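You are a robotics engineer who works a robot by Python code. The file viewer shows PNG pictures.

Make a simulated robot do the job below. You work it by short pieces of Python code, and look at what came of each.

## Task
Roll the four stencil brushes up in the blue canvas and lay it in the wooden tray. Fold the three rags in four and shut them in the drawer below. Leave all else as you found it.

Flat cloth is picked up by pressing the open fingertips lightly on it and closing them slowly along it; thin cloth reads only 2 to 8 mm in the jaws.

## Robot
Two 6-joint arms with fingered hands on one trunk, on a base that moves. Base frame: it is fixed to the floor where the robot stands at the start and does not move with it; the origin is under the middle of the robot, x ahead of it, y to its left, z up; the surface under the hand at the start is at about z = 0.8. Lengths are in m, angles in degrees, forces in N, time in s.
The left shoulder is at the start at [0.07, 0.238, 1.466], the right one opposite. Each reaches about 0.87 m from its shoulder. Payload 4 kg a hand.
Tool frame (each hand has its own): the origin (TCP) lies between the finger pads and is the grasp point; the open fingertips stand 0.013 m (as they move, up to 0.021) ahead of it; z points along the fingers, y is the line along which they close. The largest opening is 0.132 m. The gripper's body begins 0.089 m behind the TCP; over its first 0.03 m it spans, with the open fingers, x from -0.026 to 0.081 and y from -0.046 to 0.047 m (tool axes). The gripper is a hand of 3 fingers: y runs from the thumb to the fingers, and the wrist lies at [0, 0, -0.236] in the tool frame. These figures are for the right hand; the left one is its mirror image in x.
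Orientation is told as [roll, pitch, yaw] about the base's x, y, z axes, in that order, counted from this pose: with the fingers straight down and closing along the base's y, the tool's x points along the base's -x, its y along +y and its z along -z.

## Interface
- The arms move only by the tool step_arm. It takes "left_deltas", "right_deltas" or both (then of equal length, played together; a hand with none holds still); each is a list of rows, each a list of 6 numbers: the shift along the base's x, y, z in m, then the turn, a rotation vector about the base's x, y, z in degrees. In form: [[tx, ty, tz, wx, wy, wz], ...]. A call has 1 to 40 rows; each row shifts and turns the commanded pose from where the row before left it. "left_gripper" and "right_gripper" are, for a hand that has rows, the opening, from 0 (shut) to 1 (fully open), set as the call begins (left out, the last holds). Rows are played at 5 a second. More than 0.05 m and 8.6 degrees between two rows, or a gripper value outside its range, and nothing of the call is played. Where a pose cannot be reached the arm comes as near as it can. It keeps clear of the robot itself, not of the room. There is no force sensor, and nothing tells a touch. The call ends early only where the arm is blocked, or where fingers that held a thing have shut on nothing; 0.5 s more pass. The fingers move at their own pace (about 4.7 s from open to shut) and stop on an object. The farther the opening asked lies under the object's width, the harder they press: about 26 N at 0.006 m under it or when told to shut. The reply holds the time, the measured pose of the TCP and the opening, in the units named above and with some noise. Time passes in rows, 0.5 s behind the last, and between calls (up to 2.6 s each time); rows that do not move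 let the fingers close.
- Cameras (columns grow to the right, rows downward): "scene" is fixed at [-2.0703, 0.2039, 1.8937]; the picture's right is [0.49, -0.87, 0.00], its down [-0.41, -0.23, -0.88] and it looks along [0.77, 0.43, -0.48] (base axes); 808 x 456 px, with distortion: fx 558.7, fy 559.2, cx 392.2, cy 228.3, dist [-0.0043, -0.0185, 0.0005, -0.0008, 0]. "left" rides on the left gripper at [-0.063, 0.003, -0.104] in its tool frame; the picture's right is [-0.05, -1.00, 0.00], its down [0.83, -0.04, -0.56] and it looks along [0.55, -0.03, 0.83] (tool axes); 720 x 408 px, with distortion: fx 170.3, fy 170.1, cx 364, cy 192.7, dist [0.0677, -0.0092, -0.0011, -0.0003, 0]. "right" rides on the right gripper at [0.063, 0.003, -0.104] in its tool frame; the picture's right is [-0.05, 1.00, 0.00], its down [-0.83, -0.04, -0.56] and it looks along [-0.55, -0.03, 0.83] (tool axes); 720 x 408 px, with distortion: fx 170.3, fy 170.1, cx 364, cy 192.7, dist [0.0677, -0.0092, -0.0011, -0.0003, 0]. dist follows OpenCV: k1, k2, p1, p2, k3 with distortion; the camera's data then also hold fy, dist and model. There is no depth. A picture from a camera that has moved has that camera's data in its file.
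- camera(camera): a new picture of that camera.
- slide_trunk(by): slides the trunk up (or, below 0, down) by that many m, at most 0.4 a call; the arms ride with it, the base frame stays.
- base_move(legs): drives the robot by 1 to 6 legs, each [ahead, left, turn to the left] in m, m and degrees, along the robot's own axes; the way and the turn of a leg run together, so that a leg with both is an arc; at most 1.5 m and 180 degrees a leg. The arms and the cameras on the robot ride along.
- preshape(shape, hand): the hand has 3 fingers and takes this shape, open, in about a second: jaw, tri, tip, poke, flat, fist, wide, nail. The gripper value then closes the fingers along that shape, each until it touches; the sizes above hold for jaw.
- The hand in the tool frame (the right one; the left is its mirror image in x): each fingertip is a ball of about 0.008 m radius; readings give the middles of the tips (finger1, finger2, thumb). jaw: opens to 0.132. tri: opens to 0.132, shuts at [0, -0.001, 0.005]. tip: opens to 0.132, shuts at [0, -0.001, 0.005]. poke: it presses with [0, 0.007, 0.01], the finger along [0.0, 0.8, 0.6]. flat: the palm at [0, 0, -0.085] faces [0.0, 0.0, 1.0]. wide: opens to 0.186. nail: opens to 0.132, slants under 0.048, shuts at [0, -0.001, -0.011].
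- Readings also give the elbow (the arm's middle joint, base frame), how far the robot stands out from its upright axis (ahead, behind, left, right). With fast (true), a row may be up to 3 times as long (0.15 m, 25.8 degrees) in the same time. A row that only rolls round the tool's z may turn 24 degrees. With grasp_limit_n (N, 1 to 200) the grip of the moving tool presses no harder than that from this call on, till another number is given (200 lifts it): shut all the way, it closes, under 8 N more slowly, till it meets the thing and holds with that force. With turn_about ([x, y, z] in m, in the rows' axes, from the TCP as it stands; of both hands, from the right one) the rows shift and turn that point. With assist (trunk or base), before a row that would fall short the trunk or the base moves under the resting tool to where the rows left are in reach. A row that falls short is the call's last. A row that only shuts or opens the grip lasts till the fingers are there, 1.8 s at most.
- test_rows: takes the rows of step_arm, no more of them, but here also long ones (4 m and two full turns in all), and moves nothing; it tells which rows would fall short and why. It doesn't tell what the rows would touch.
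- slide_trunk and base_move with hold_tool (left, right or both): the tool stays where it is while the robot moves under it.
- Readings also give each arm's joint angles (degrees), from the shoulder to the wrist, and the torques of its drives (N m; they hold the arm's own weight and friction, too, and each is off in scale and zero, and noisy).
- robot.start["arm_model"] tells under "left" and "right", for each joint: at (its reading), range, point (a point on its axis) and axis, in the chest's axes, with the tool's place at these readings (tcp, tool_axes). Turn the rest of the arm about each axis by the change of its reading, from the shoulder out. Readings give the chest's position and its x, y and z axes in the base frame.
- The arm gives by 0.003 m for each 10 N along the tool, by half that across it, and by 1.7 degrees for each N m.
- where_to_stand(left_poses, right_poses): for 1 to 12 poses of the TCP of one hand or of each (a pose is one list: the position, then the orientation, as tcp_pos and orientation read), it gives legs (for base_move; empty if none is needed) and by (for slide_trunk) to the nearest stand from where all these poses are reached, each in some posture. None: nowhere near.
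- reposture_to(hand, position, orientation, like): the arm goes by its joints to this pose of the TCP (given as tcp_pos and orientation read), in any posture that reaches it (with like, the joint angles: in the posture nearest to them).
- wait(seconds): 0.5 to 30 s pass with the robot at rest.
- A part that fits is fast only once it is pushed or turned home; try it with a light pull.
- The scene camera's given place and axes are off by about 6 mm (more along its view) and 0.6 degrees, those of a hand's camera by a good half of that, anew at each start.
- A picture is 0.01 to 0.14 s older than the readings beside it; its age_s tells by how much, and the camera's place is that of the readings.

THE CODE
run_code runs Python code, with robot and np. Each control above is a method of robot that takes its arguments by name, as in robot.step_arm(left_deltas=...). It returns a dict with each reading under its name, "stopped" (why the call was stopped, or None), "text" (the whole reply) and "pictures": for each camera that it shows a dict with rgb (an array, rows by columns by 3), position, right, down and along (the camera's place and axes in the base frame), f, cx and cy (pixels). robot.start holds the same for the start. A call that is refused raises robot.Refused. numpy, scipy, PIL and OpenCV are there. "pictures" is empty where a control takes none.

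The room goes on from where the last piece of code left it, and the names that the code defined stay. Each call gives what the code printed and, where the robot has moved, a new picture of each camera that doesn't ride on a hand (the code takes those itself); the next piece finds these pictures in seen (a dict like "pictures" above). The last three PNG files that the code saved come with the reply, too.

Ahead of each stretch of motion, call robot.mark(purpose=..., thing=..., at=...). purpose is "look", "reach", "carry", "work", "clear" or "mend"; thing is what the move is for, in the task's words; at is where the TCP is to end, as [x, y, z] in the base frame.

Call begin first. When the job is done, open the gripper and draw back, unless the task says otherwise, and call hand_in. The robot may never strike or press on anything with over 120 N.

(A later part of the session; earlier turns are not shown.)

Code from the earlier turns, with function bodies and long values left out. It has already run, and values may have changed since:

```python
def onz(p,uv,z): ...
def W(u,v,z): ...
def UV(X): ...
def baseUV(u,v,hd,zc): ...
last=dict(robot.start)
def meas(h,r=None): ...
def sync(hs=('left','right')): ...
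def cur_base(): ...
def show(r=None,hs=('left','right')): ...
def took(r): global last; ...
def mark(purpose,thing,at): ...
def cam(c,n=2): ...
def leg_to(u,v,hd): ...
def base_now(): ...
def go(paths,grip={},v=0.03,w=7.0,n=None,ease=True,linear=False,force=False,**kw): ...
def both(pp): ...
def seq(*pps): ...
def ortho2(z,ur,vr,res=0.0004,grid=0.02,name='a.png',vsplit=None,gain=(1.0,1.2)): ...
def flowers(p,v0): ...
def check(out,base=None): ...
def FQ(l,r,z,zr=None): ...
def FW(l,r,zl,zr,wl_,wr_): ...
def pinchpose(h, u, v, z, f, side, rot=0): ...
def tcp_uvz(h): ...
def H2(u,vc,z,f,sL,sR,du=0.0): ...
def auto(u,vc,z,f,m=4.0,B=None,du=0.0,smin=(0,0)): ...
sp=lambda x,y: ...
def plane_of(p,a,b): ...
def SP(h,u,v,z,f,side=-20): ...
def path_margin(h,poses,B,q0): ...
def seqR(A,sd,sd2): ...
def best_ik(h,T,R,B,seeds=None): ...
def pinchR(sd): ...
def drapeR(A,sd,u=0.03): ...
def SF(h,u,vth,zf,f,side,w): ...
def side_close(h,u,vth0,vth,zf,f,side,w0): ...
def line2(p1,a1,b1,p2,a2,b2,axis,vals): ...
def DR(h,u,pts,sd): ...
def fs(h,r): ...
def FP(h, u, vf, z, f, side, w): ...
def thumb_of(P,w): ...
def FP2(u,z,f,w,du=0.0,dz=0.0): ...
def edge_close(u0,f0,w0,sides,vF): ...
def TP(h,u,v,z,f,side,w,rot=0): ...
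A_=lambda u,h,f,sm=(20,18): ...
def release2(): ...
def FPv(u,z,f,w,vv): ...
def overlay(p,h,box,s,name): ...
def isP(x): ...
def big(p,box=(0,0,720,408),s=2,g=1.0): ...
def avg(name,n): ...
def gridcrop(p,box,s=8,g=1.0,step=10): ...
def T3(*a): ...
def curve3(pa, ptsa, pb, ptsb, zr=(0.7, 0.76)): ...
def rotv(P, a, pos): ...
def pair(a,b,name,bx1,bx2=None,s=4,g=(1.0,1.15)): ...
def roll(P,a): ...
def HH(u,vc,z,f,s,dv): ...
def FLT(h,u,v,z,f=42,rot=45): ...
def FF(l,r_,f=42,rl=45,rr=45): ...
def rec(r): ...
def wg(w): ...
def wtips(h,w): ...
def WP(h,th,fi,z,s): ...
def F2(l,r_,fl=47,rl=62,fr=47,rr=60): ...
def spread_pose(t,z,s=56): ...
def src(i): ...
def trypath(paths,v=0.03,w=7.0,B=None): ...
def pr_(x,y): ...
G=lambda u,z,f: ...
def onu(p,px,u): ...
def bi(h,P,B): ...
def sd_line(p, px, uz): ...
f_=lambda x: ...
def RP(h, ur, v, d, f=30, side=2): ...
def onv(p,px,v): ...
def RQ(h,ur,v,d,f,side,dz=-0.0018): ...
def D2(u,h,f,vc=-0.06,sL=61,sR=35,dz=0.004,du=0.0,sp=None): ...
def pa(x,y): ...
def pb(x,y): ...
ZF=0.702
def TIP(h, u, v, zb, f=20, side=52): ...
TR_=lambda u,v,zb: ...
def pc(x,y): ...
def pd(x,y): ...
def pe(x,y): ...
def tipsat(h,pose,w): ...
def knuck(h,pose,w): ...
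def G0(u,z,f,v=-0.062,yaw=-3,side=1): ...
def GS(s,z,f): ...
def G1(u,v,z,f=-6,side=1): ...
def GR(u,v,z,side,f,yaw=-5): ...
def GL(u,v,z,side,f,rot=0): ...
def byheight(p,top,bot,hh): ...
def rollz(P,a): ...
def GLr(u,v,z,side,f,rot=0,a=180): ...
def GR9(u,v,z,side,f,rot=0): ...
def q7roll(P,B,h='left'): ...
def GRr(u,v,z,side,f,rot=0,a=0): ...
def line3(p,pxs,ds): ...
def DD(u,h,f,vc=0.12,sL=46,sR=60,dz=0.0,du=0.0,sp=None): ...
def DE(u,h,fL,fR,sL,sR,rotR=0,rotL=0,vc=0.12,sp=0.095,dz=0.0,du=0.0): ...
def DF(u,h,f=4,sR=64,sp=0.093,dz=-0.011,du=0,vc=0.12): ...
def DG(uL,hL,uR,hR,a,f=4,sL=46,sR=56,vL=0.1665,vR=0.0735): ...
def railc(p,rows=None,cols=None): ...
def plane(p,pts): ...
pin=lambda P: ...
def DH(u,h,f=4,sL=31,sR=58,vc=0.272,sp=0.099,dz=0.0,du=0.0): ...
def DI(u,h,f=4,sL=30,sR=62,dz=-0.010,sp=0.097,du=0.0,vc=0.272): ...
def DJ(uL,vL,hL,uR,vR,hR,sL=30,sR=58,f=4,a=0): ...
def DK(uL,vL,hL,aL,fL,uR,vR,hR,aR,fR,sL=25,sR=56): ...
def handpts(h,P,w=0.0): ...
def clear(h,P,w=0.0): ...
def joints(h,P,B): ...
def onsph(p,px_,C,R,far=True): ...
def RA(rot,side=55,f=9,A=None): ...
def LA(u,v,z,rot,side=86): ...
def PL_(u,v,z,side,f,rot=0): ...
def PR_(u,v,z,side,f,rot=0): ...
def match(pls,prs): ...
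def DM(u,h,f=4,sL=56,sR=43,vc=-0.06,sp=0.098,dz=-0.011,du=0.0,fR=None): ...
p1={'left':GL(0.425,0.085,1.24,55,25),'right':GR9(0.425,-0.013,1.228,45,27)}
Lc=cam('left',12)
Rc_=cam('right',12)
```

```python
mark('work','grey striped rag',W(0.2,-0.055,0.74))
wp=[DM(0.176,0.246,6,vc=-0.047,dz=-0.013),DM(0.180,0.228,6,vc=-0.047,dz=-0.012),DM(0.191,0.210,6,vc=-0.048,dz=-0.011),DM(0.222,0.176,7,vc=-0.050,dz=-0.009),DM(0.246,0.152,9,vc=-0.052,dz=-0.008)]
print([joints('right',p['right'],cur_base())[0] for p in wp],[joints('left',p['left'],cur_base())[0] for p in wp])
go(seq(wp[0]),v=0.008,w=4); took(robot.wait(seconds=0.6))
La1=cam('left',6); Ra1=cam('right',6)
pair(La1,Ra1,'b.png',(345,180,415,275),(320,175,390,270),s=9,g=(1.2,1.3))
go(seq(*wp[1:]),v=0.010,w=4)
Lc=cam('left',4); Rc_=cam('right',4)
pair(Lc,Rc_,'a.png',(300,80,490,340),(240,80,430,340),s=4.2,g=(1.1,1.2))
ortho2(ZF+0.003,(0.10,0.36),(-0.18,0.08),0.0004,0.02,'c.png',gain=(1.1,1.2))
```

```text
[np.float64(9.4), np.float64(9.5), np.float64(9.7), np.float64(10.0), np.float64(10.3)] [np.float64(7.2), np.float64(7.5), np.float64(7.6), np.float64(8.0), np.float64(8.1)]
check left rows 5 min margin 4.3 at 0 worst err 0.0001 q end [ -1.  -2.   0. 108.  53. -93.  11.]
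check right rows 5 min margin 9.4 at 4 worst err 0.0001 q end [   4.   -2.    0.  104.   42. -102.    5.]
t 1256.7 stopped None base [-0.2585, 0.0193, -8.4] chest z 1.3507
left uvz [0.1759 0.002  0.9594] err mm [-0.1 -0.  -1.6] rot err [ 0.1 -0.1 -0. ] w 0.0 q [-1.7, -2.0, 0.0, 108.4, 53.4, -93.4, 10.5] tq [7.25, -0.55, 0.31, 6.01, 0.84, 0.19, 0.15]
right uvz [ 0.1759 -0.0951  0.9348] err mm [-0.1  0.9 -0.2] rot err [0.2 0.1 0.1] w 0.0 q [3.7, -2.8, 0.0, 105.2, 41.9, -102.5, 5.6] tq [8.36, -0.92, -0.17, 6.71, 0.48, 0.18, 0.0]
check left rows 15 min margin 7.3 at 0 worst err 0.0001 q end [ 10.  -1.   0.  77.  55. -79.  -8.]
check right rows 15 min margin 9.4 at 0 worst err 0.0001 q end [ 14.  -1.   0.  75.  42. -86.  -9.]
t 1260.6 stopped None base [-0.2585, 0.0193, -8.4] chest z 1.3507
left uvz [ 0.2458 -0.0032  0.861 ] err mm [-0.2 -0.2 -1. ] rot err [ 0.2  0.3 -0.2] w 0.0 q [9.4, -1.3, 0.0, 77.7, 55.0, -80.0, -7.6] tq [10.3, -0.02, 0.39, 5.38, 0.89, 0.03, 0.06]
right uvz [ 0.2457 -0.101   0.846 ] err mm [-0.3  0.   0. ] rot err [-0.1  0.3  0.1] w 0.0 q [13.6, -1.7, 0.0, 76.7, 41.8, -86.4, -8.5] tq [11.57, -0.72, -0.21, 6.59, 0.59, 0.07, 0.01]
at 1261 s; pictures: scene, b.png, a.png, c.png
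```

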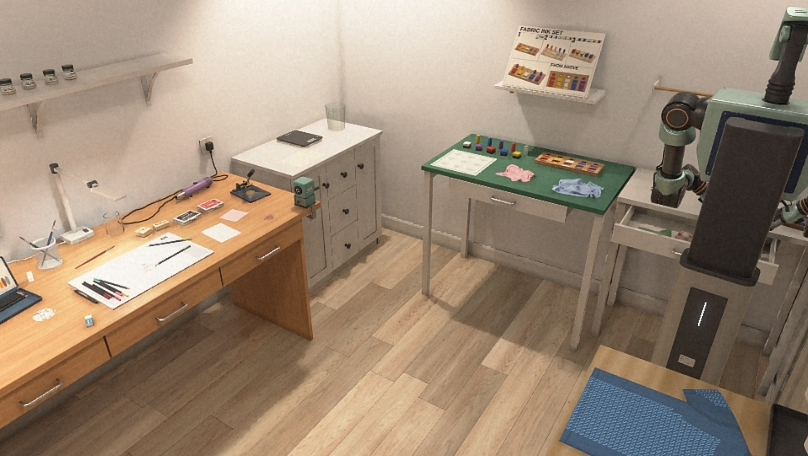

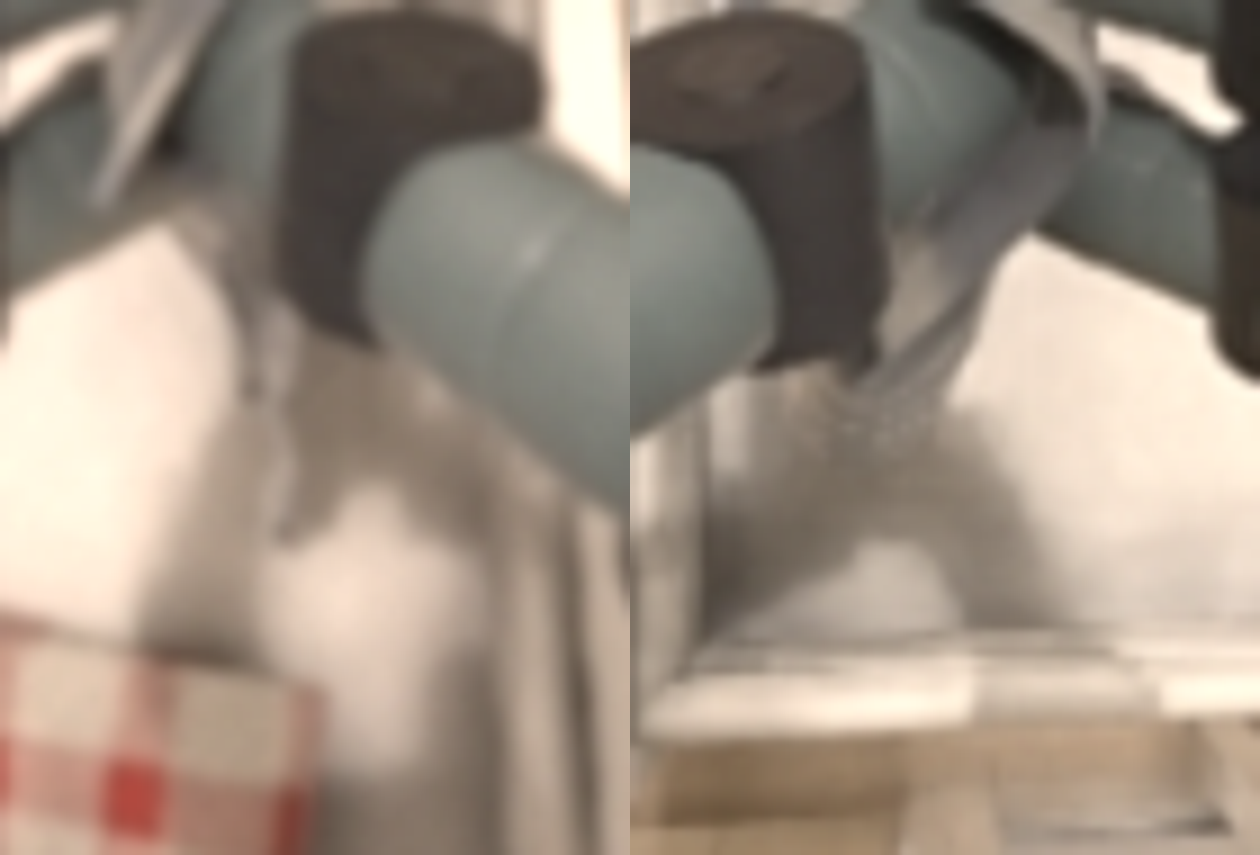

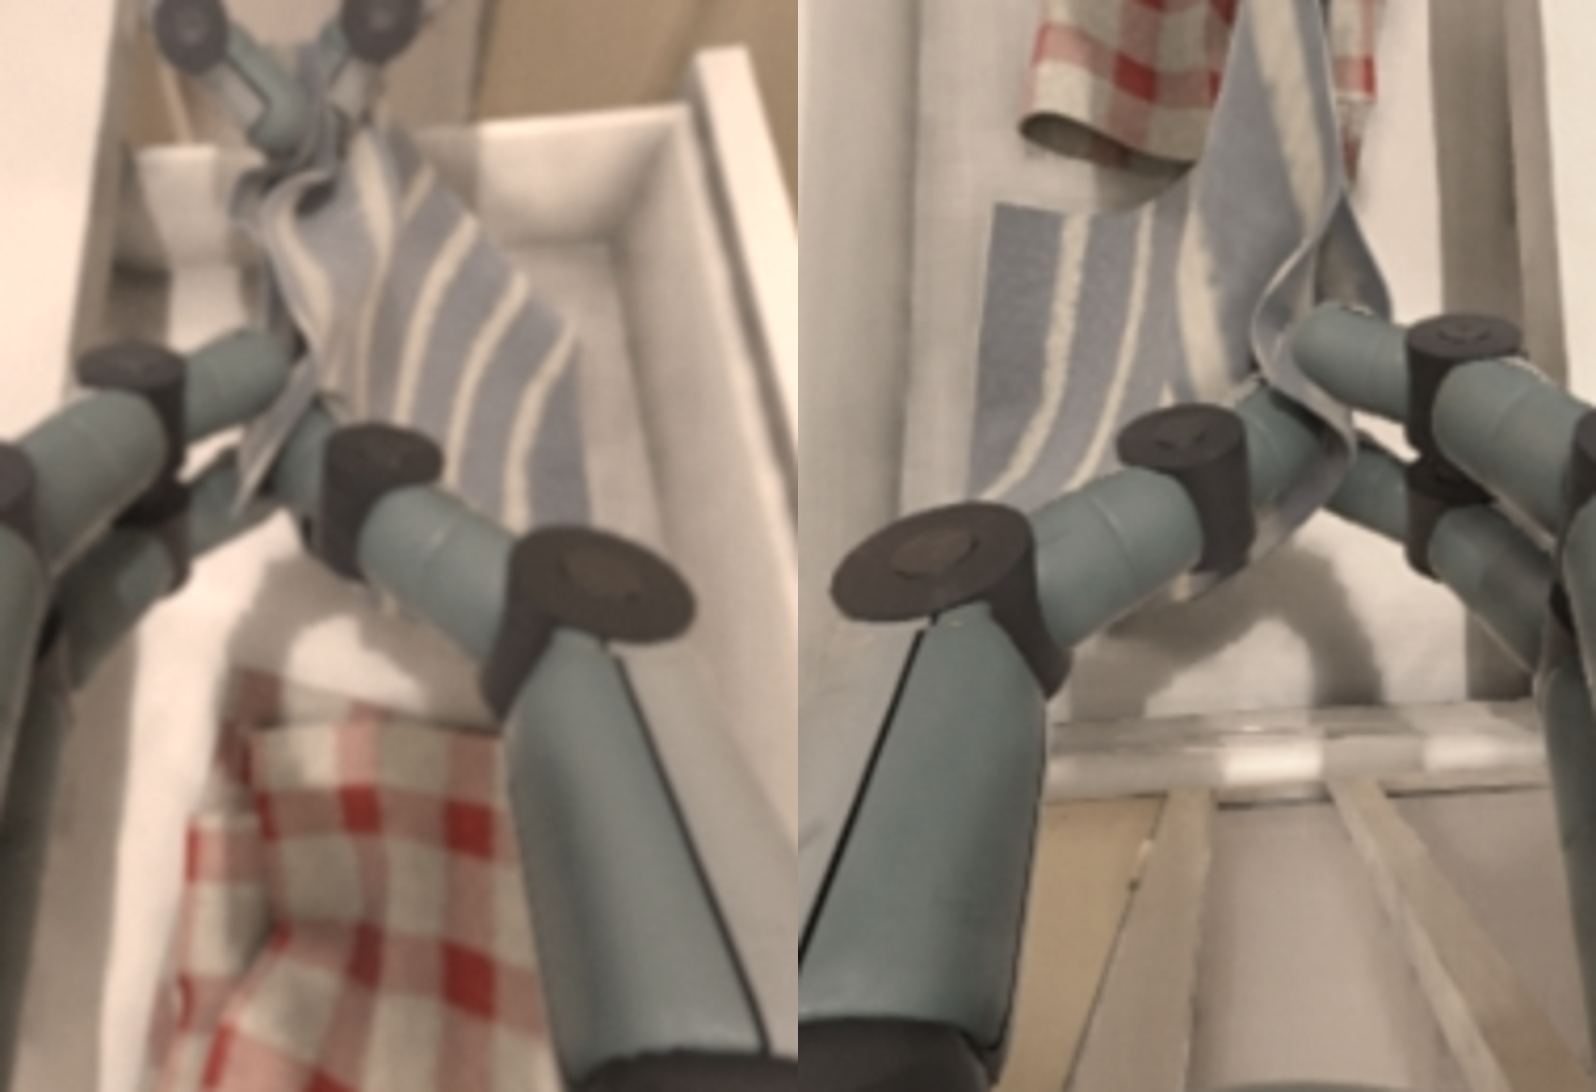

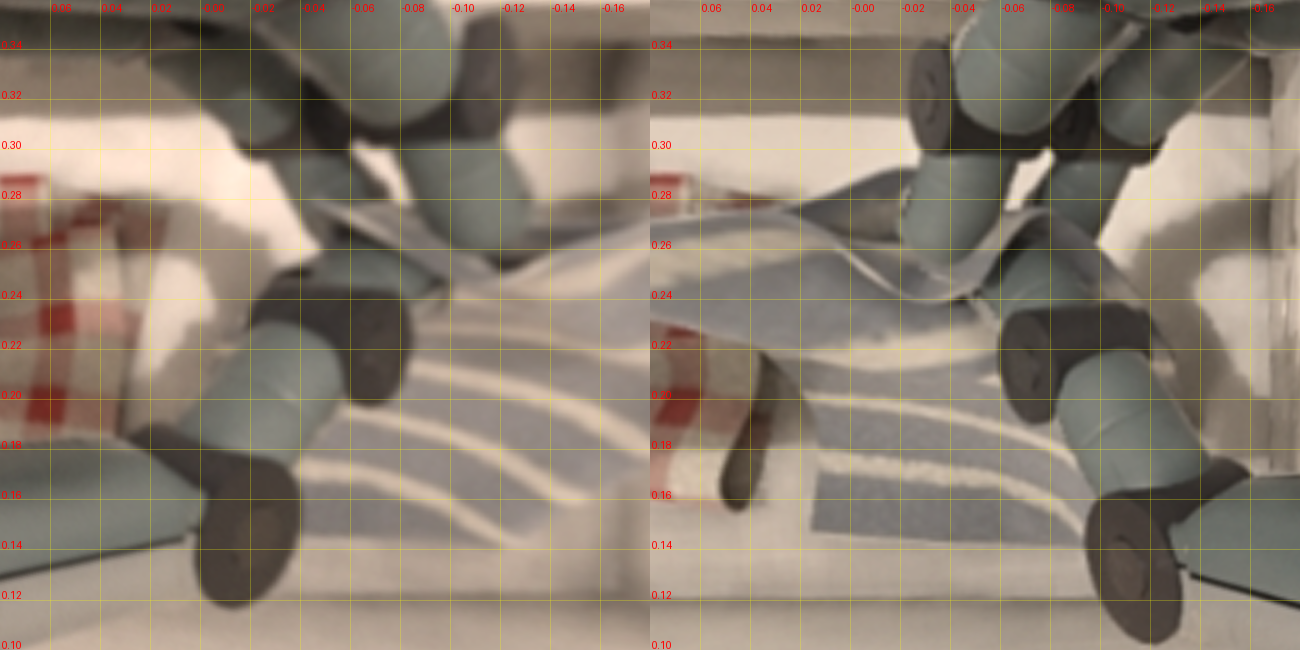

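```python
Lc=cam('left',12); Rc_=cam('right',12)
gridcrop(Lc,(355,95,455,225),8,1.25,10).save('a.png'); gridcrop(Rc_,(270,115,370,245),8,1.3,10).save('b.png')
PR_pin=pin(meas('right')); print(UV(PR_pin))
for p_ in [(402,120),(413,133),(425,147),(437,156)]:
    print(p_,[UV(onz(Lc,p_,ZF+h)).round(3).tolist() for h in (0.005,0.03,0.06,0.09)])
```

```text
[ 0.2462 -0.0976  0.8424]
(402, 120) [[0.195, -0.212, 0.707], [0.199, -0.188, 0.732], [0.203, -0.158, 0.762], [0.207, -0.129, 0.792]]
(413, 133) [[0.177, -0.18, 0.707], [0.182, -0.158, 0.732], [0.189, -0.132, 0.762], [0.195, -0.107, 0.792]]
(425, 147) [[0.159, -0.147, 0.707], [0.166, -0.129, 0.732], [0.174, -0.107, 0.762], [0.183, -0.085, 0.792]]
(437, 156) [[0.141, -0.127, 0.707], [0.15, -0.111, 0.732], [0.16, -0.091, 0.762], [0.171, -0.071, 0.792]]
at 1265 s; pictures: a.png, b.png
```

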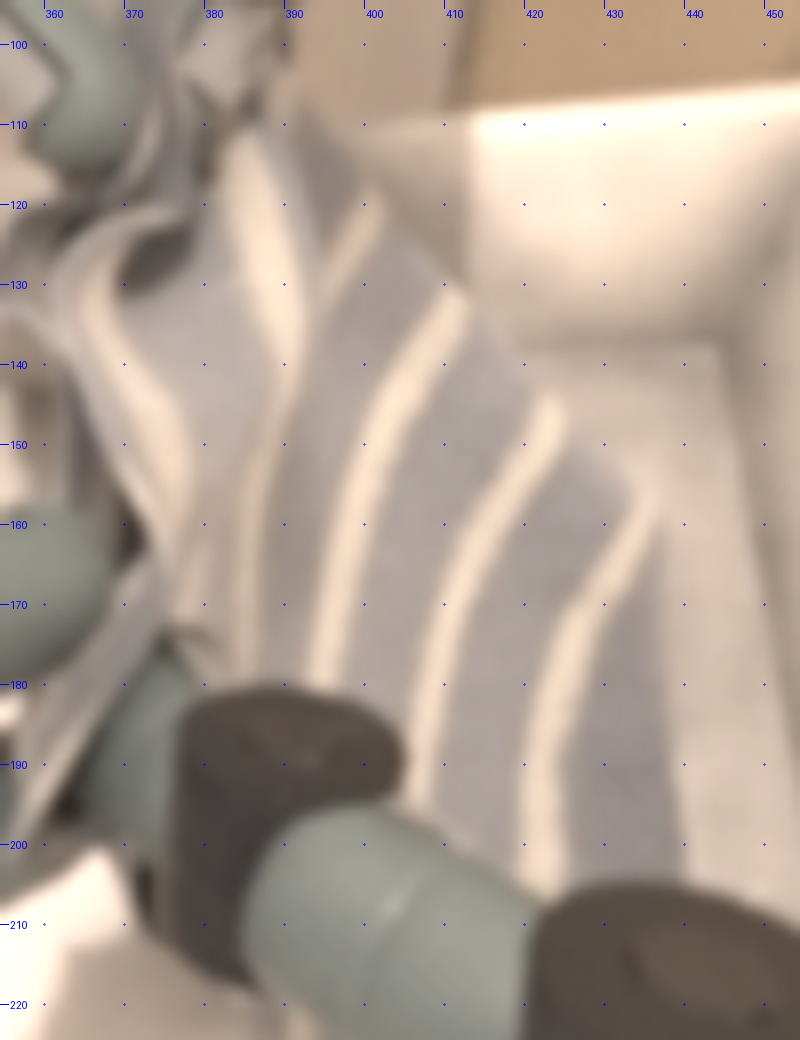

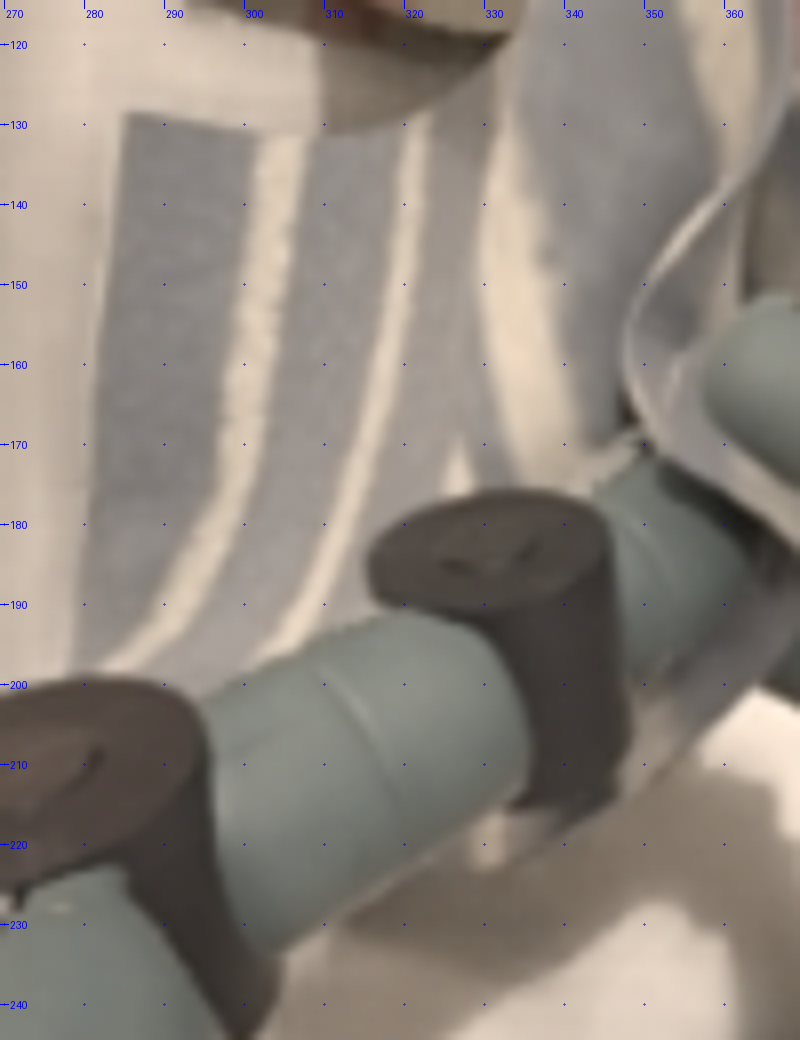

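```python
def DN(uL,vL,hL,uR,vR,hR,sL=55,sR=43,f=9,fR=None): return {'left':GL(uL,vL,ZF+hL,sL,f),'right':GR9(uR,vR,ZF+hR,sR,f if fR is None else fR)}
wp=[DN(0.256,-0.006,0.164,0.264,-0.103,0.180,sR=44)]
print([round(np.linalg.norm(pin(p['left'])-pin(p['right'])),4) for p in wp])
go(seq(*wp),v=0.008,w=4)
Lc=cam('left',6); Rc_=cam('right',6)
pair(Lc,Rc_,'a.png',(340,70,480,270),(250,80,390,280),s=5.6,g=(1.2,1.3))
ortho2(ZF+0.003,(0.10,0.36),(-0.18,0.08),0.0004,0.02,'c.png',gain=(1.1,1.2))
```

```text
[np.float64(0.0911)]
check left rows 8 min margin 7.5 at 7 worst err 0.0001 q end [ 12.  -2.   0.  76.  53. -80.  -7.]
check right rows 8 min margin 10.3 at 0 worst err 0.0001 q end [ 18.  -1.   0.  77.  44. -89.  -6.]
t 1266.6 stopped None base [-0.2586, 0.0193, -8.4] chest z 1.3507
left uvz [ 0.2557 -0.0063  0.8647] err mm [-0.3 -0.3 -1.3] rot err [-0.1  0.2  0.2] w 0.0 q [10.8, -1.9, 0.0, 77.0, 53.5, -79.8, -6.5] tq [10.44, -1.11, 0.38, 5.48, 0.77, 0.0, 0.09]
right uvz [ 0.2645 -0.1029  0.882 ] err mm [0.5 0.1 0. ] rot err [-0.2 -0.   0. ] w 0.0 q [16.8, -1.2, 0.0, 78.5, 43.1, -89.8, -5.4] tq [12.7, 0.02, -0.18, 6.87, 0.71, 0.01, 0.04]
at 1267 s; pictures: scene, a.png, c.png
```

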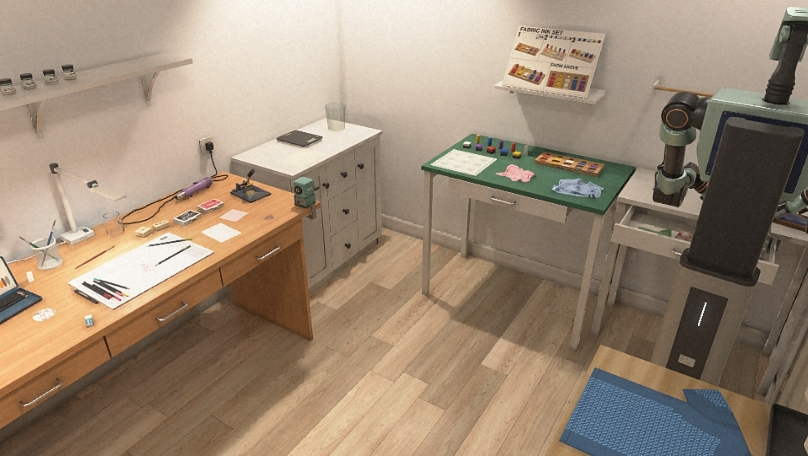

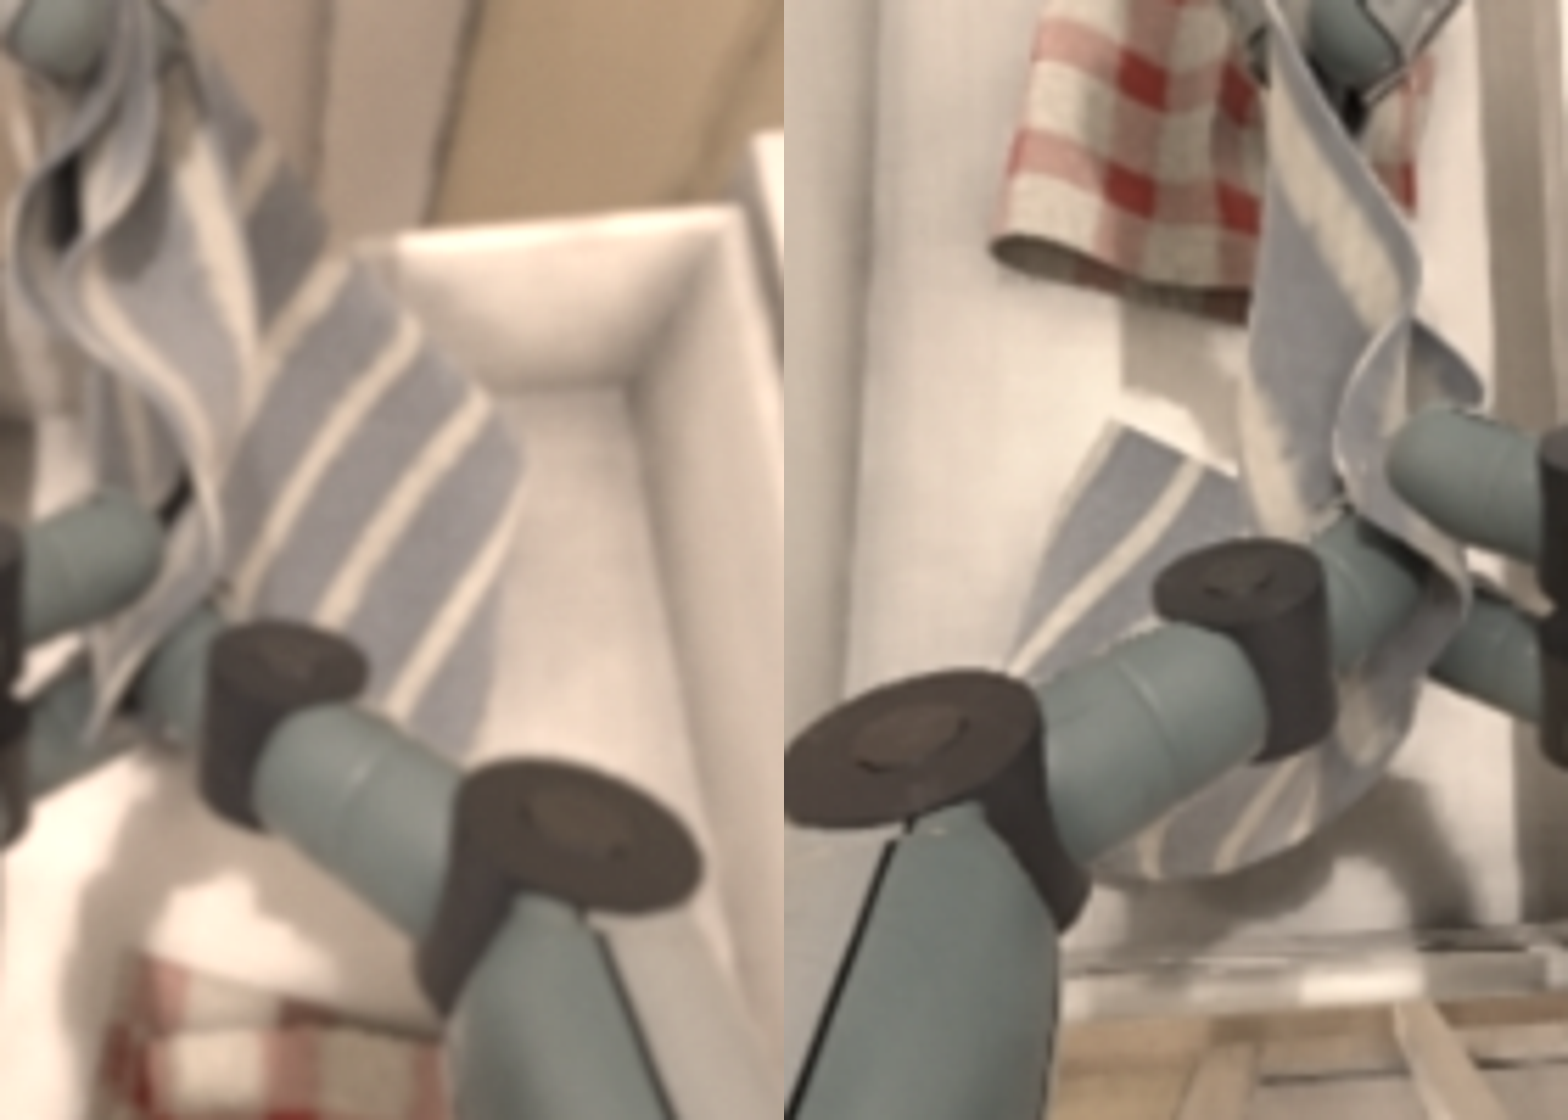

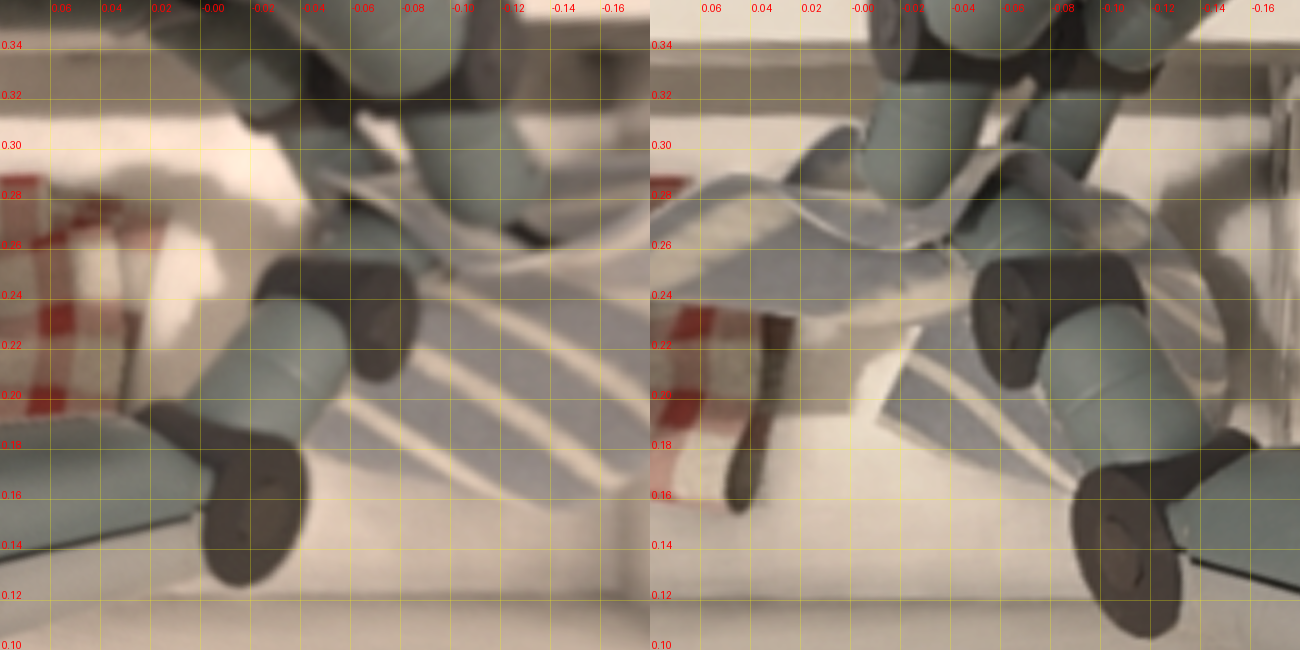

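```python
mark('mend','grey striped rag: a lower corner tucked under',W(0.282,-0.05,0.955))
wp=[DM(0.266,0.225,7,vc=-0.051,dz=-0.004,sR=45),DM(0.282,0.262,4,vc=-0.049,dz=-0.012,sR=46,sL=54)]
go(seq(*wp),v=0.011,w=4)
took(robot.wait(seconds=1.0))
Lc=cam('left',8); Rc_=cam('right',8)
pair(Lc,Rc_,'a.png',(320,100,430,270),(300,100,410,270),s=7,g=(1.15,1.25))
```

```text
check left rows 13 min margin 7.5 at 0 worst err 0.0001 q end [ 19.  -1.   0.  86.  52. -94.  12.]
check right rows 13 min margin 10.6 at 7 worst err 0.0001 q end [ 25.  -1.   0.  78.  46. -99.   4.]
t 1270.6 stopped None base [-0.2586, 0.0193, -8.4] chest z 1.3507
left uvz [0.2824 0.0002 0.9747] err mm [ 0.4  0.2 -1.3] rot err [-0.3  0.  -0. ] w 0.0 q [18.4, -1.1, 0.0, 87.6, 52.9, -93.7, 11.9] tq [11.69, 0.02, 0.37, 5.53, 0.81, 0.22, 0.06]
right uvz [ 0.2828 -0.0982  0.9517] err mm [ 0.8 -0.2 -0.3] rot err [-0.3  0.1  0.1] w 0.0 q [24.2, -1.4, 0.0, 79.8, 45.4, -99.6, 4.5] tq [14.02, -0.77, -0.11, 6.28, 0.52, 0.01, 0.05]
at 1272 s; pictures: scene, a.png
```

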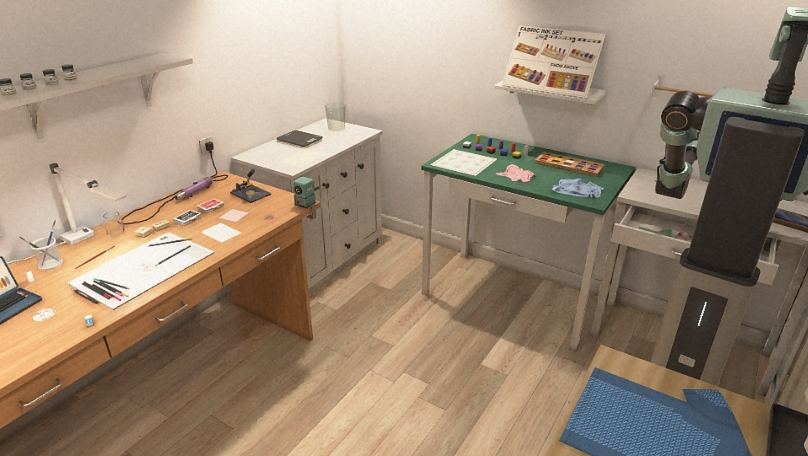

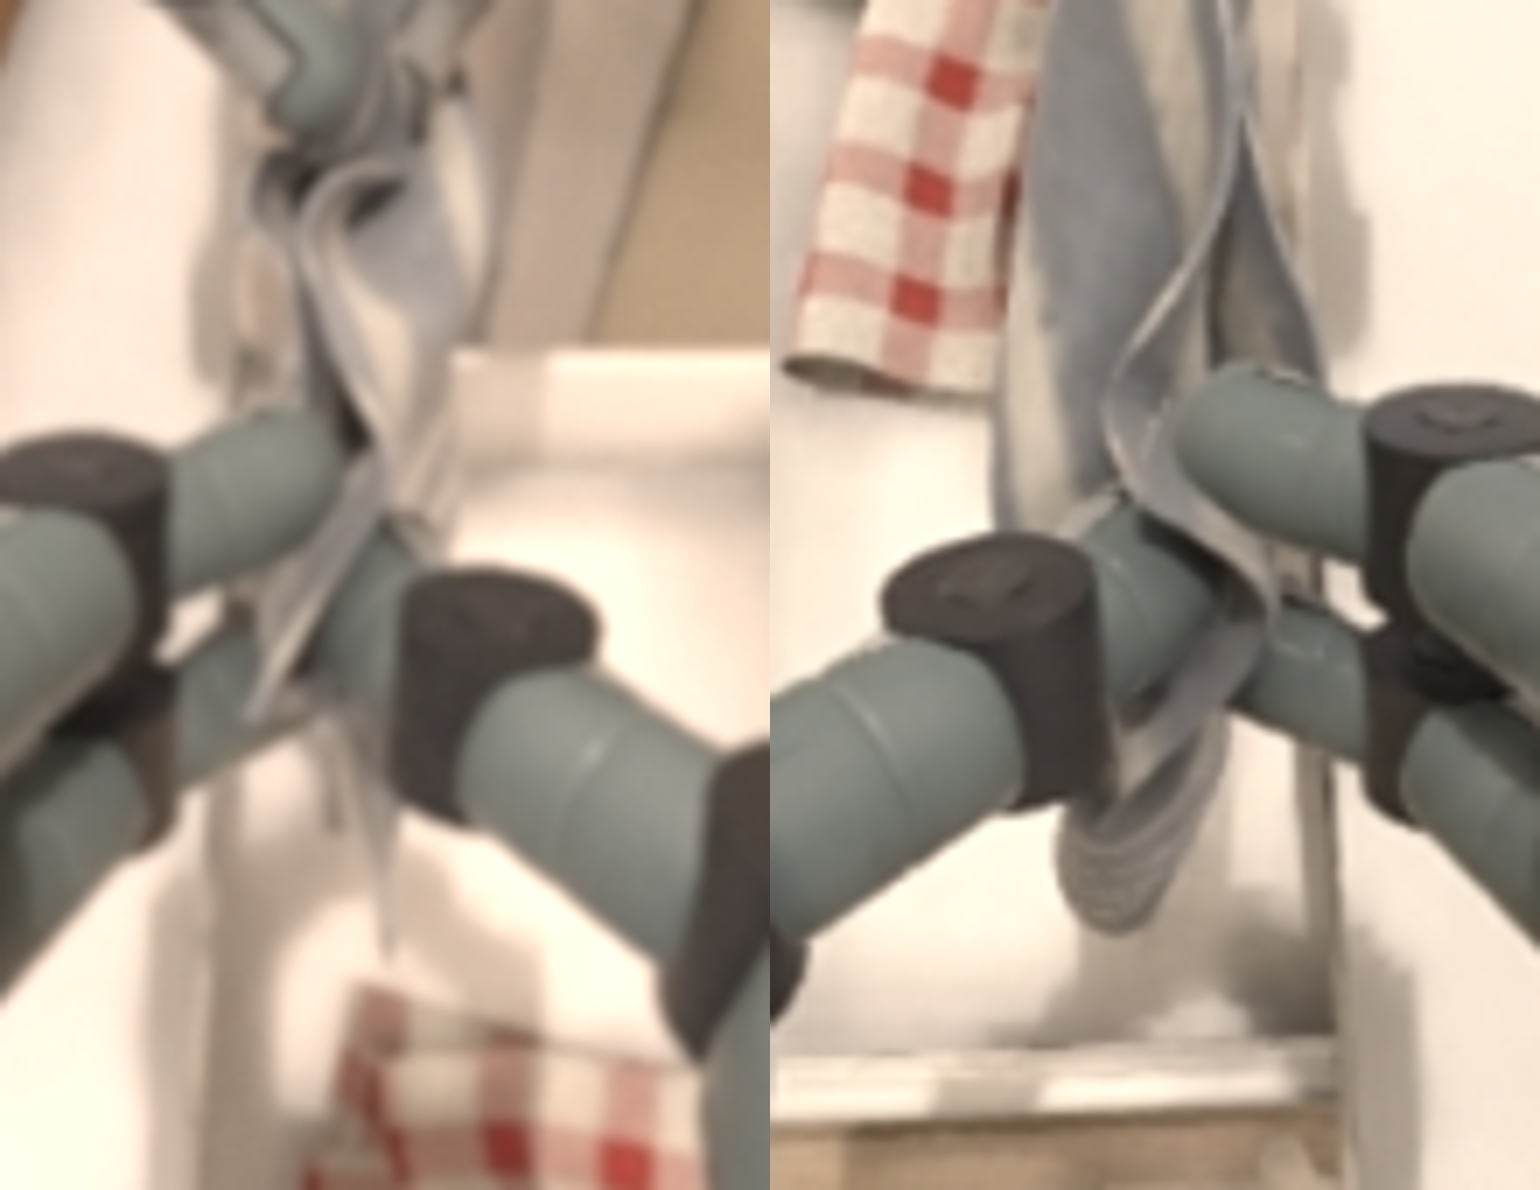

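```python
print('crease',UV(onz(Rc_,(349,233.5),0.725)).round(3),'hems',UV(onz(Lc,(375.5,237),0.745)).round(3),UV(onz(Lc,(368,219),0.725)).round(3))
def DP(u,h,f=4,vc=-0.054,dz=-0.011,sR=46,sL=54,du=0.0): return DM(u,h,f,sL,sR,vc,0.099,dz,du)
mark('work','grey striped rag',W(0.24,-0.057,0.74))
wp=[DP(0.291,0.245),DP(0.288,0.231),DP(0.273,0.213),DP(0.236,0.176),DP(0.211,0.152)]
print([joints('right',p['right'],cur_base())[2] for p in wp])
go(seq(*wp),v=0.009,w=4)
Lc=cam('left',6); Rc_=cam('right',6)
pair(Lc,Rc_,'a.png',(260,100,440,300),(300,100,480,300),s=4.4,g=(1.15,1.25))
ortho2(ZF+0.003,(0.10,0.36),(-0.18,0.08),0.0004,0.02,'c.png',gain=(1.1,1.2))
```

```text
crease [ 0.26  -0.138  0.725] hems [0.267 0.009 0.745] [ 0.282 -0.029  0.725]
[np.float64(-0.273), np.float64(-0.273), np.float64(-0.273), np.float64(-0.273), np.float64(-0.273)]
check left rows 19 min margin 6.7 at 18 worst err 0.0001 q end [  5.  -3.   0.  84.  51. -84.  -1.]
check right rows 19 min margin 11.5 at 9 worst err 0.0001 q end [ 11.   0.   0.  78.  46. -90.  -7.]
t 1276.2 stopped None base [-0.2586, 0.0193, -8.4] chest z 1.3508
left uvz [ 0.2109 -0.0043  0.8637] err mm [-0.1  0.2 -1.3] rot err [-0.2  0.   0.1] w 0.0 q [4.5, -2.5, 0.0, 85.2, 51.7, -84.0, -1.0] tq [8.39, -1.48, 0.33, 5.83, 0.71, -0.07, 0.14]
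right uvz [ 0.2112 -0.1034  0.8435] err mm [0.2 0.1 0.5] rot err [-0.2  0.1  0.1] w 0.0 q [10.2, 0.0, 0.0, 79.5, 45.9, -89.9, -6.0] tq [11.03, 0.25, -0.2, 6.33, 0.63, -0.09, 0.04]
at 1276 s; pictures: scene, a.png, c.png
```

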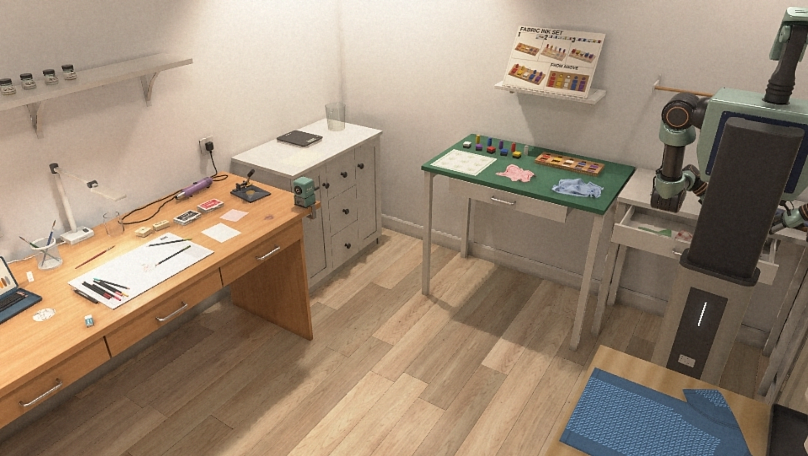

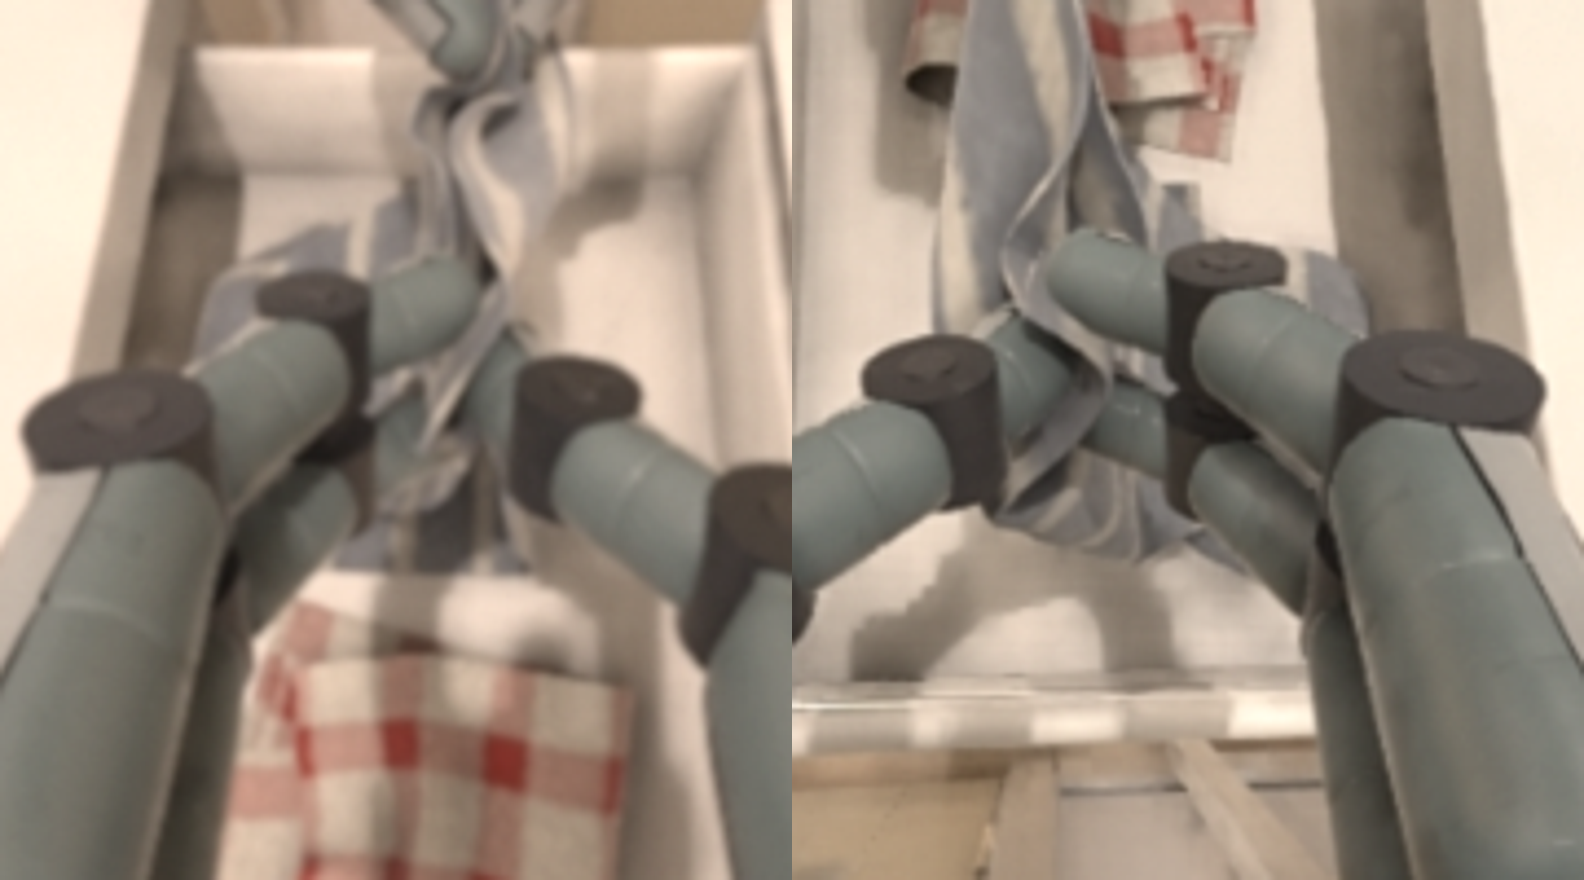

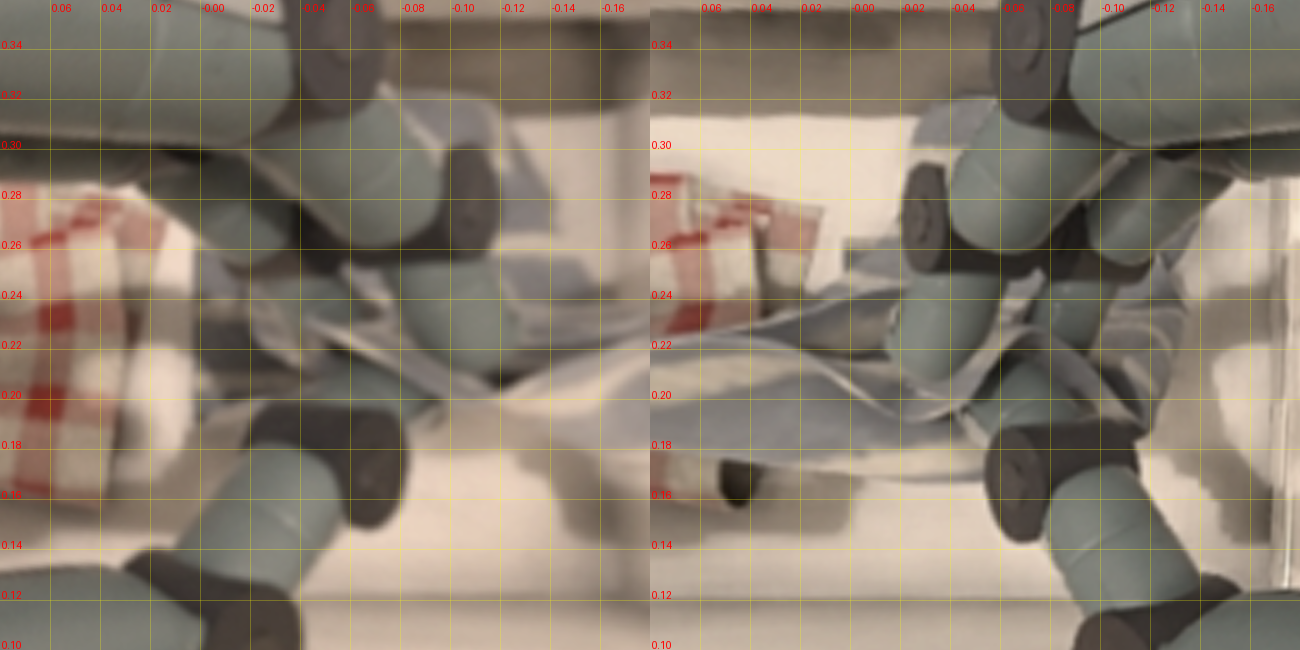

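```python
mark('mend','grey striped rag: its halves lie askew',W(0.42,0.09,1.33))
go(seq(DP(0.235,0.25,6,dz=-0.008),DP(0.27,0.40,20,dz=-0.004,sL=55)),v=0.025,w=5)
r=took(robot.slide_trunk(by=1.46-last['chest position'][2])); sync()
r=took(robot.base_move(legs=[leg_to(-0.15,0.05,0)])); sync(); show(); print(base_now())
go({'left':[PL_(0.42,0.14,1.335,46,31)],'right':[PR_(0.42,0.049,1.32,58,29)]},v=0.022,w=5)
Lc=cam('left',4); Rc_=cam('right',4)
pair(Lc,Rc_,'a.png',(260,0,480,300),s=3.6,g=(1.1,1.1))
```

```text
check left rows 13 min margin 6.1 at 12 worst err 0.0001 q end [ 19.  -3.   0. 110.  51. -99.  17.]
check right rows 13 min margin 8.9 at 12 worst err 0.0001 q end [  24.    0.    0.  106.   50. -106.   13.]
t 1279.2 stopped None base [-0.2586, 0.0193, -8.4] chest z 1.3507
left uvz [ 0.2702 -0.0045  1.1055] err mm [ 0.2  0.  -0.5] rot err [-0.1 -0.   0.1] w 0.0 q [18.4, -3.1, 0.0, 111.1, 51.3, -99.2, 17.2] tq [10.8, -0.51, 0.37, 5.05, 0.72, 0.5, 0.11]
right uvz [ 0.2705 -0.1036  1.0984] err mm [ 0.5 -0.1  0.4] rot err [ 0.1  0.1 -0.1] w 0.0 q [23.8, 0.0, 0.0, 107.1, 50.0, -106.5, 13.3] tq [13.11, 0.3, -0.17, 5.78, 0.62, 0.53, 0.04]
t 1283.1 stopped None base [-0.1397, 0.0558, -4.3] chest z 1.4592
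left uvz [0.3791 0.0841 1.2143] err mm [0. 0. 0.] rot err [0. 0. 0.] w 0.0 q [18.3, -3.1, 0.0, 111.4, 51.4, -99.3, 17.3] tq [10.8, -1.52, 0.31, 5.04, 0.61, 0.34, 0.13]
right uvz [ 0.3867 -0.0146  1.2073] err mm [0. 0. 0.] rot err [0. 0. 0.] w 0.0 q [23.8, -0.1, 0.0, 107.4, 50.1, -106.6, 13.5] tq [12.55, -0.35, -0.24, 5.83, 0.57, 0.38, 0.06]
[-0.1435  0.0452  0.    ]
check left rows 9 min margin 7.8 at 0 worst err 0.0001 q end [  37.    8.    0.  111.   57. -107.   22.]
check right rows 9 min margin 8.3 at 0 worst err 0.0001 q end [  34.   -8.    0.  105.   52. -102.   16.]
t 1285.5 stopped None base [-0.14, 0.0557, -4.3] chest z 1.4592
left uvz [0.418  0.1428 1.3383] err mm [-0.2 -0.8  0.3] rot err [-0.1  0.1  0.2] w 0.0 q [37.6, 6.6, 0.0, 111.7, 56.1, -107.1, 22.7] tq [13.63, 0.85, 0.3, 3.39, 0.37, 0.66, 0.07]
right uvz [0.4189 0.0445 1.3222] err mm [ 0.2 -0.2 -0.1] rot err [-0.1 -0.   0.1] w 0.0 q [34.1, -7.3, 0.0, 105.7, 52.3, -102.3, 16.5] tq [14.55, -1.86, -0.21, 5.0, 0.57, 0.71, 0.01]
at 1286 s; pictures: scene, a.png
```

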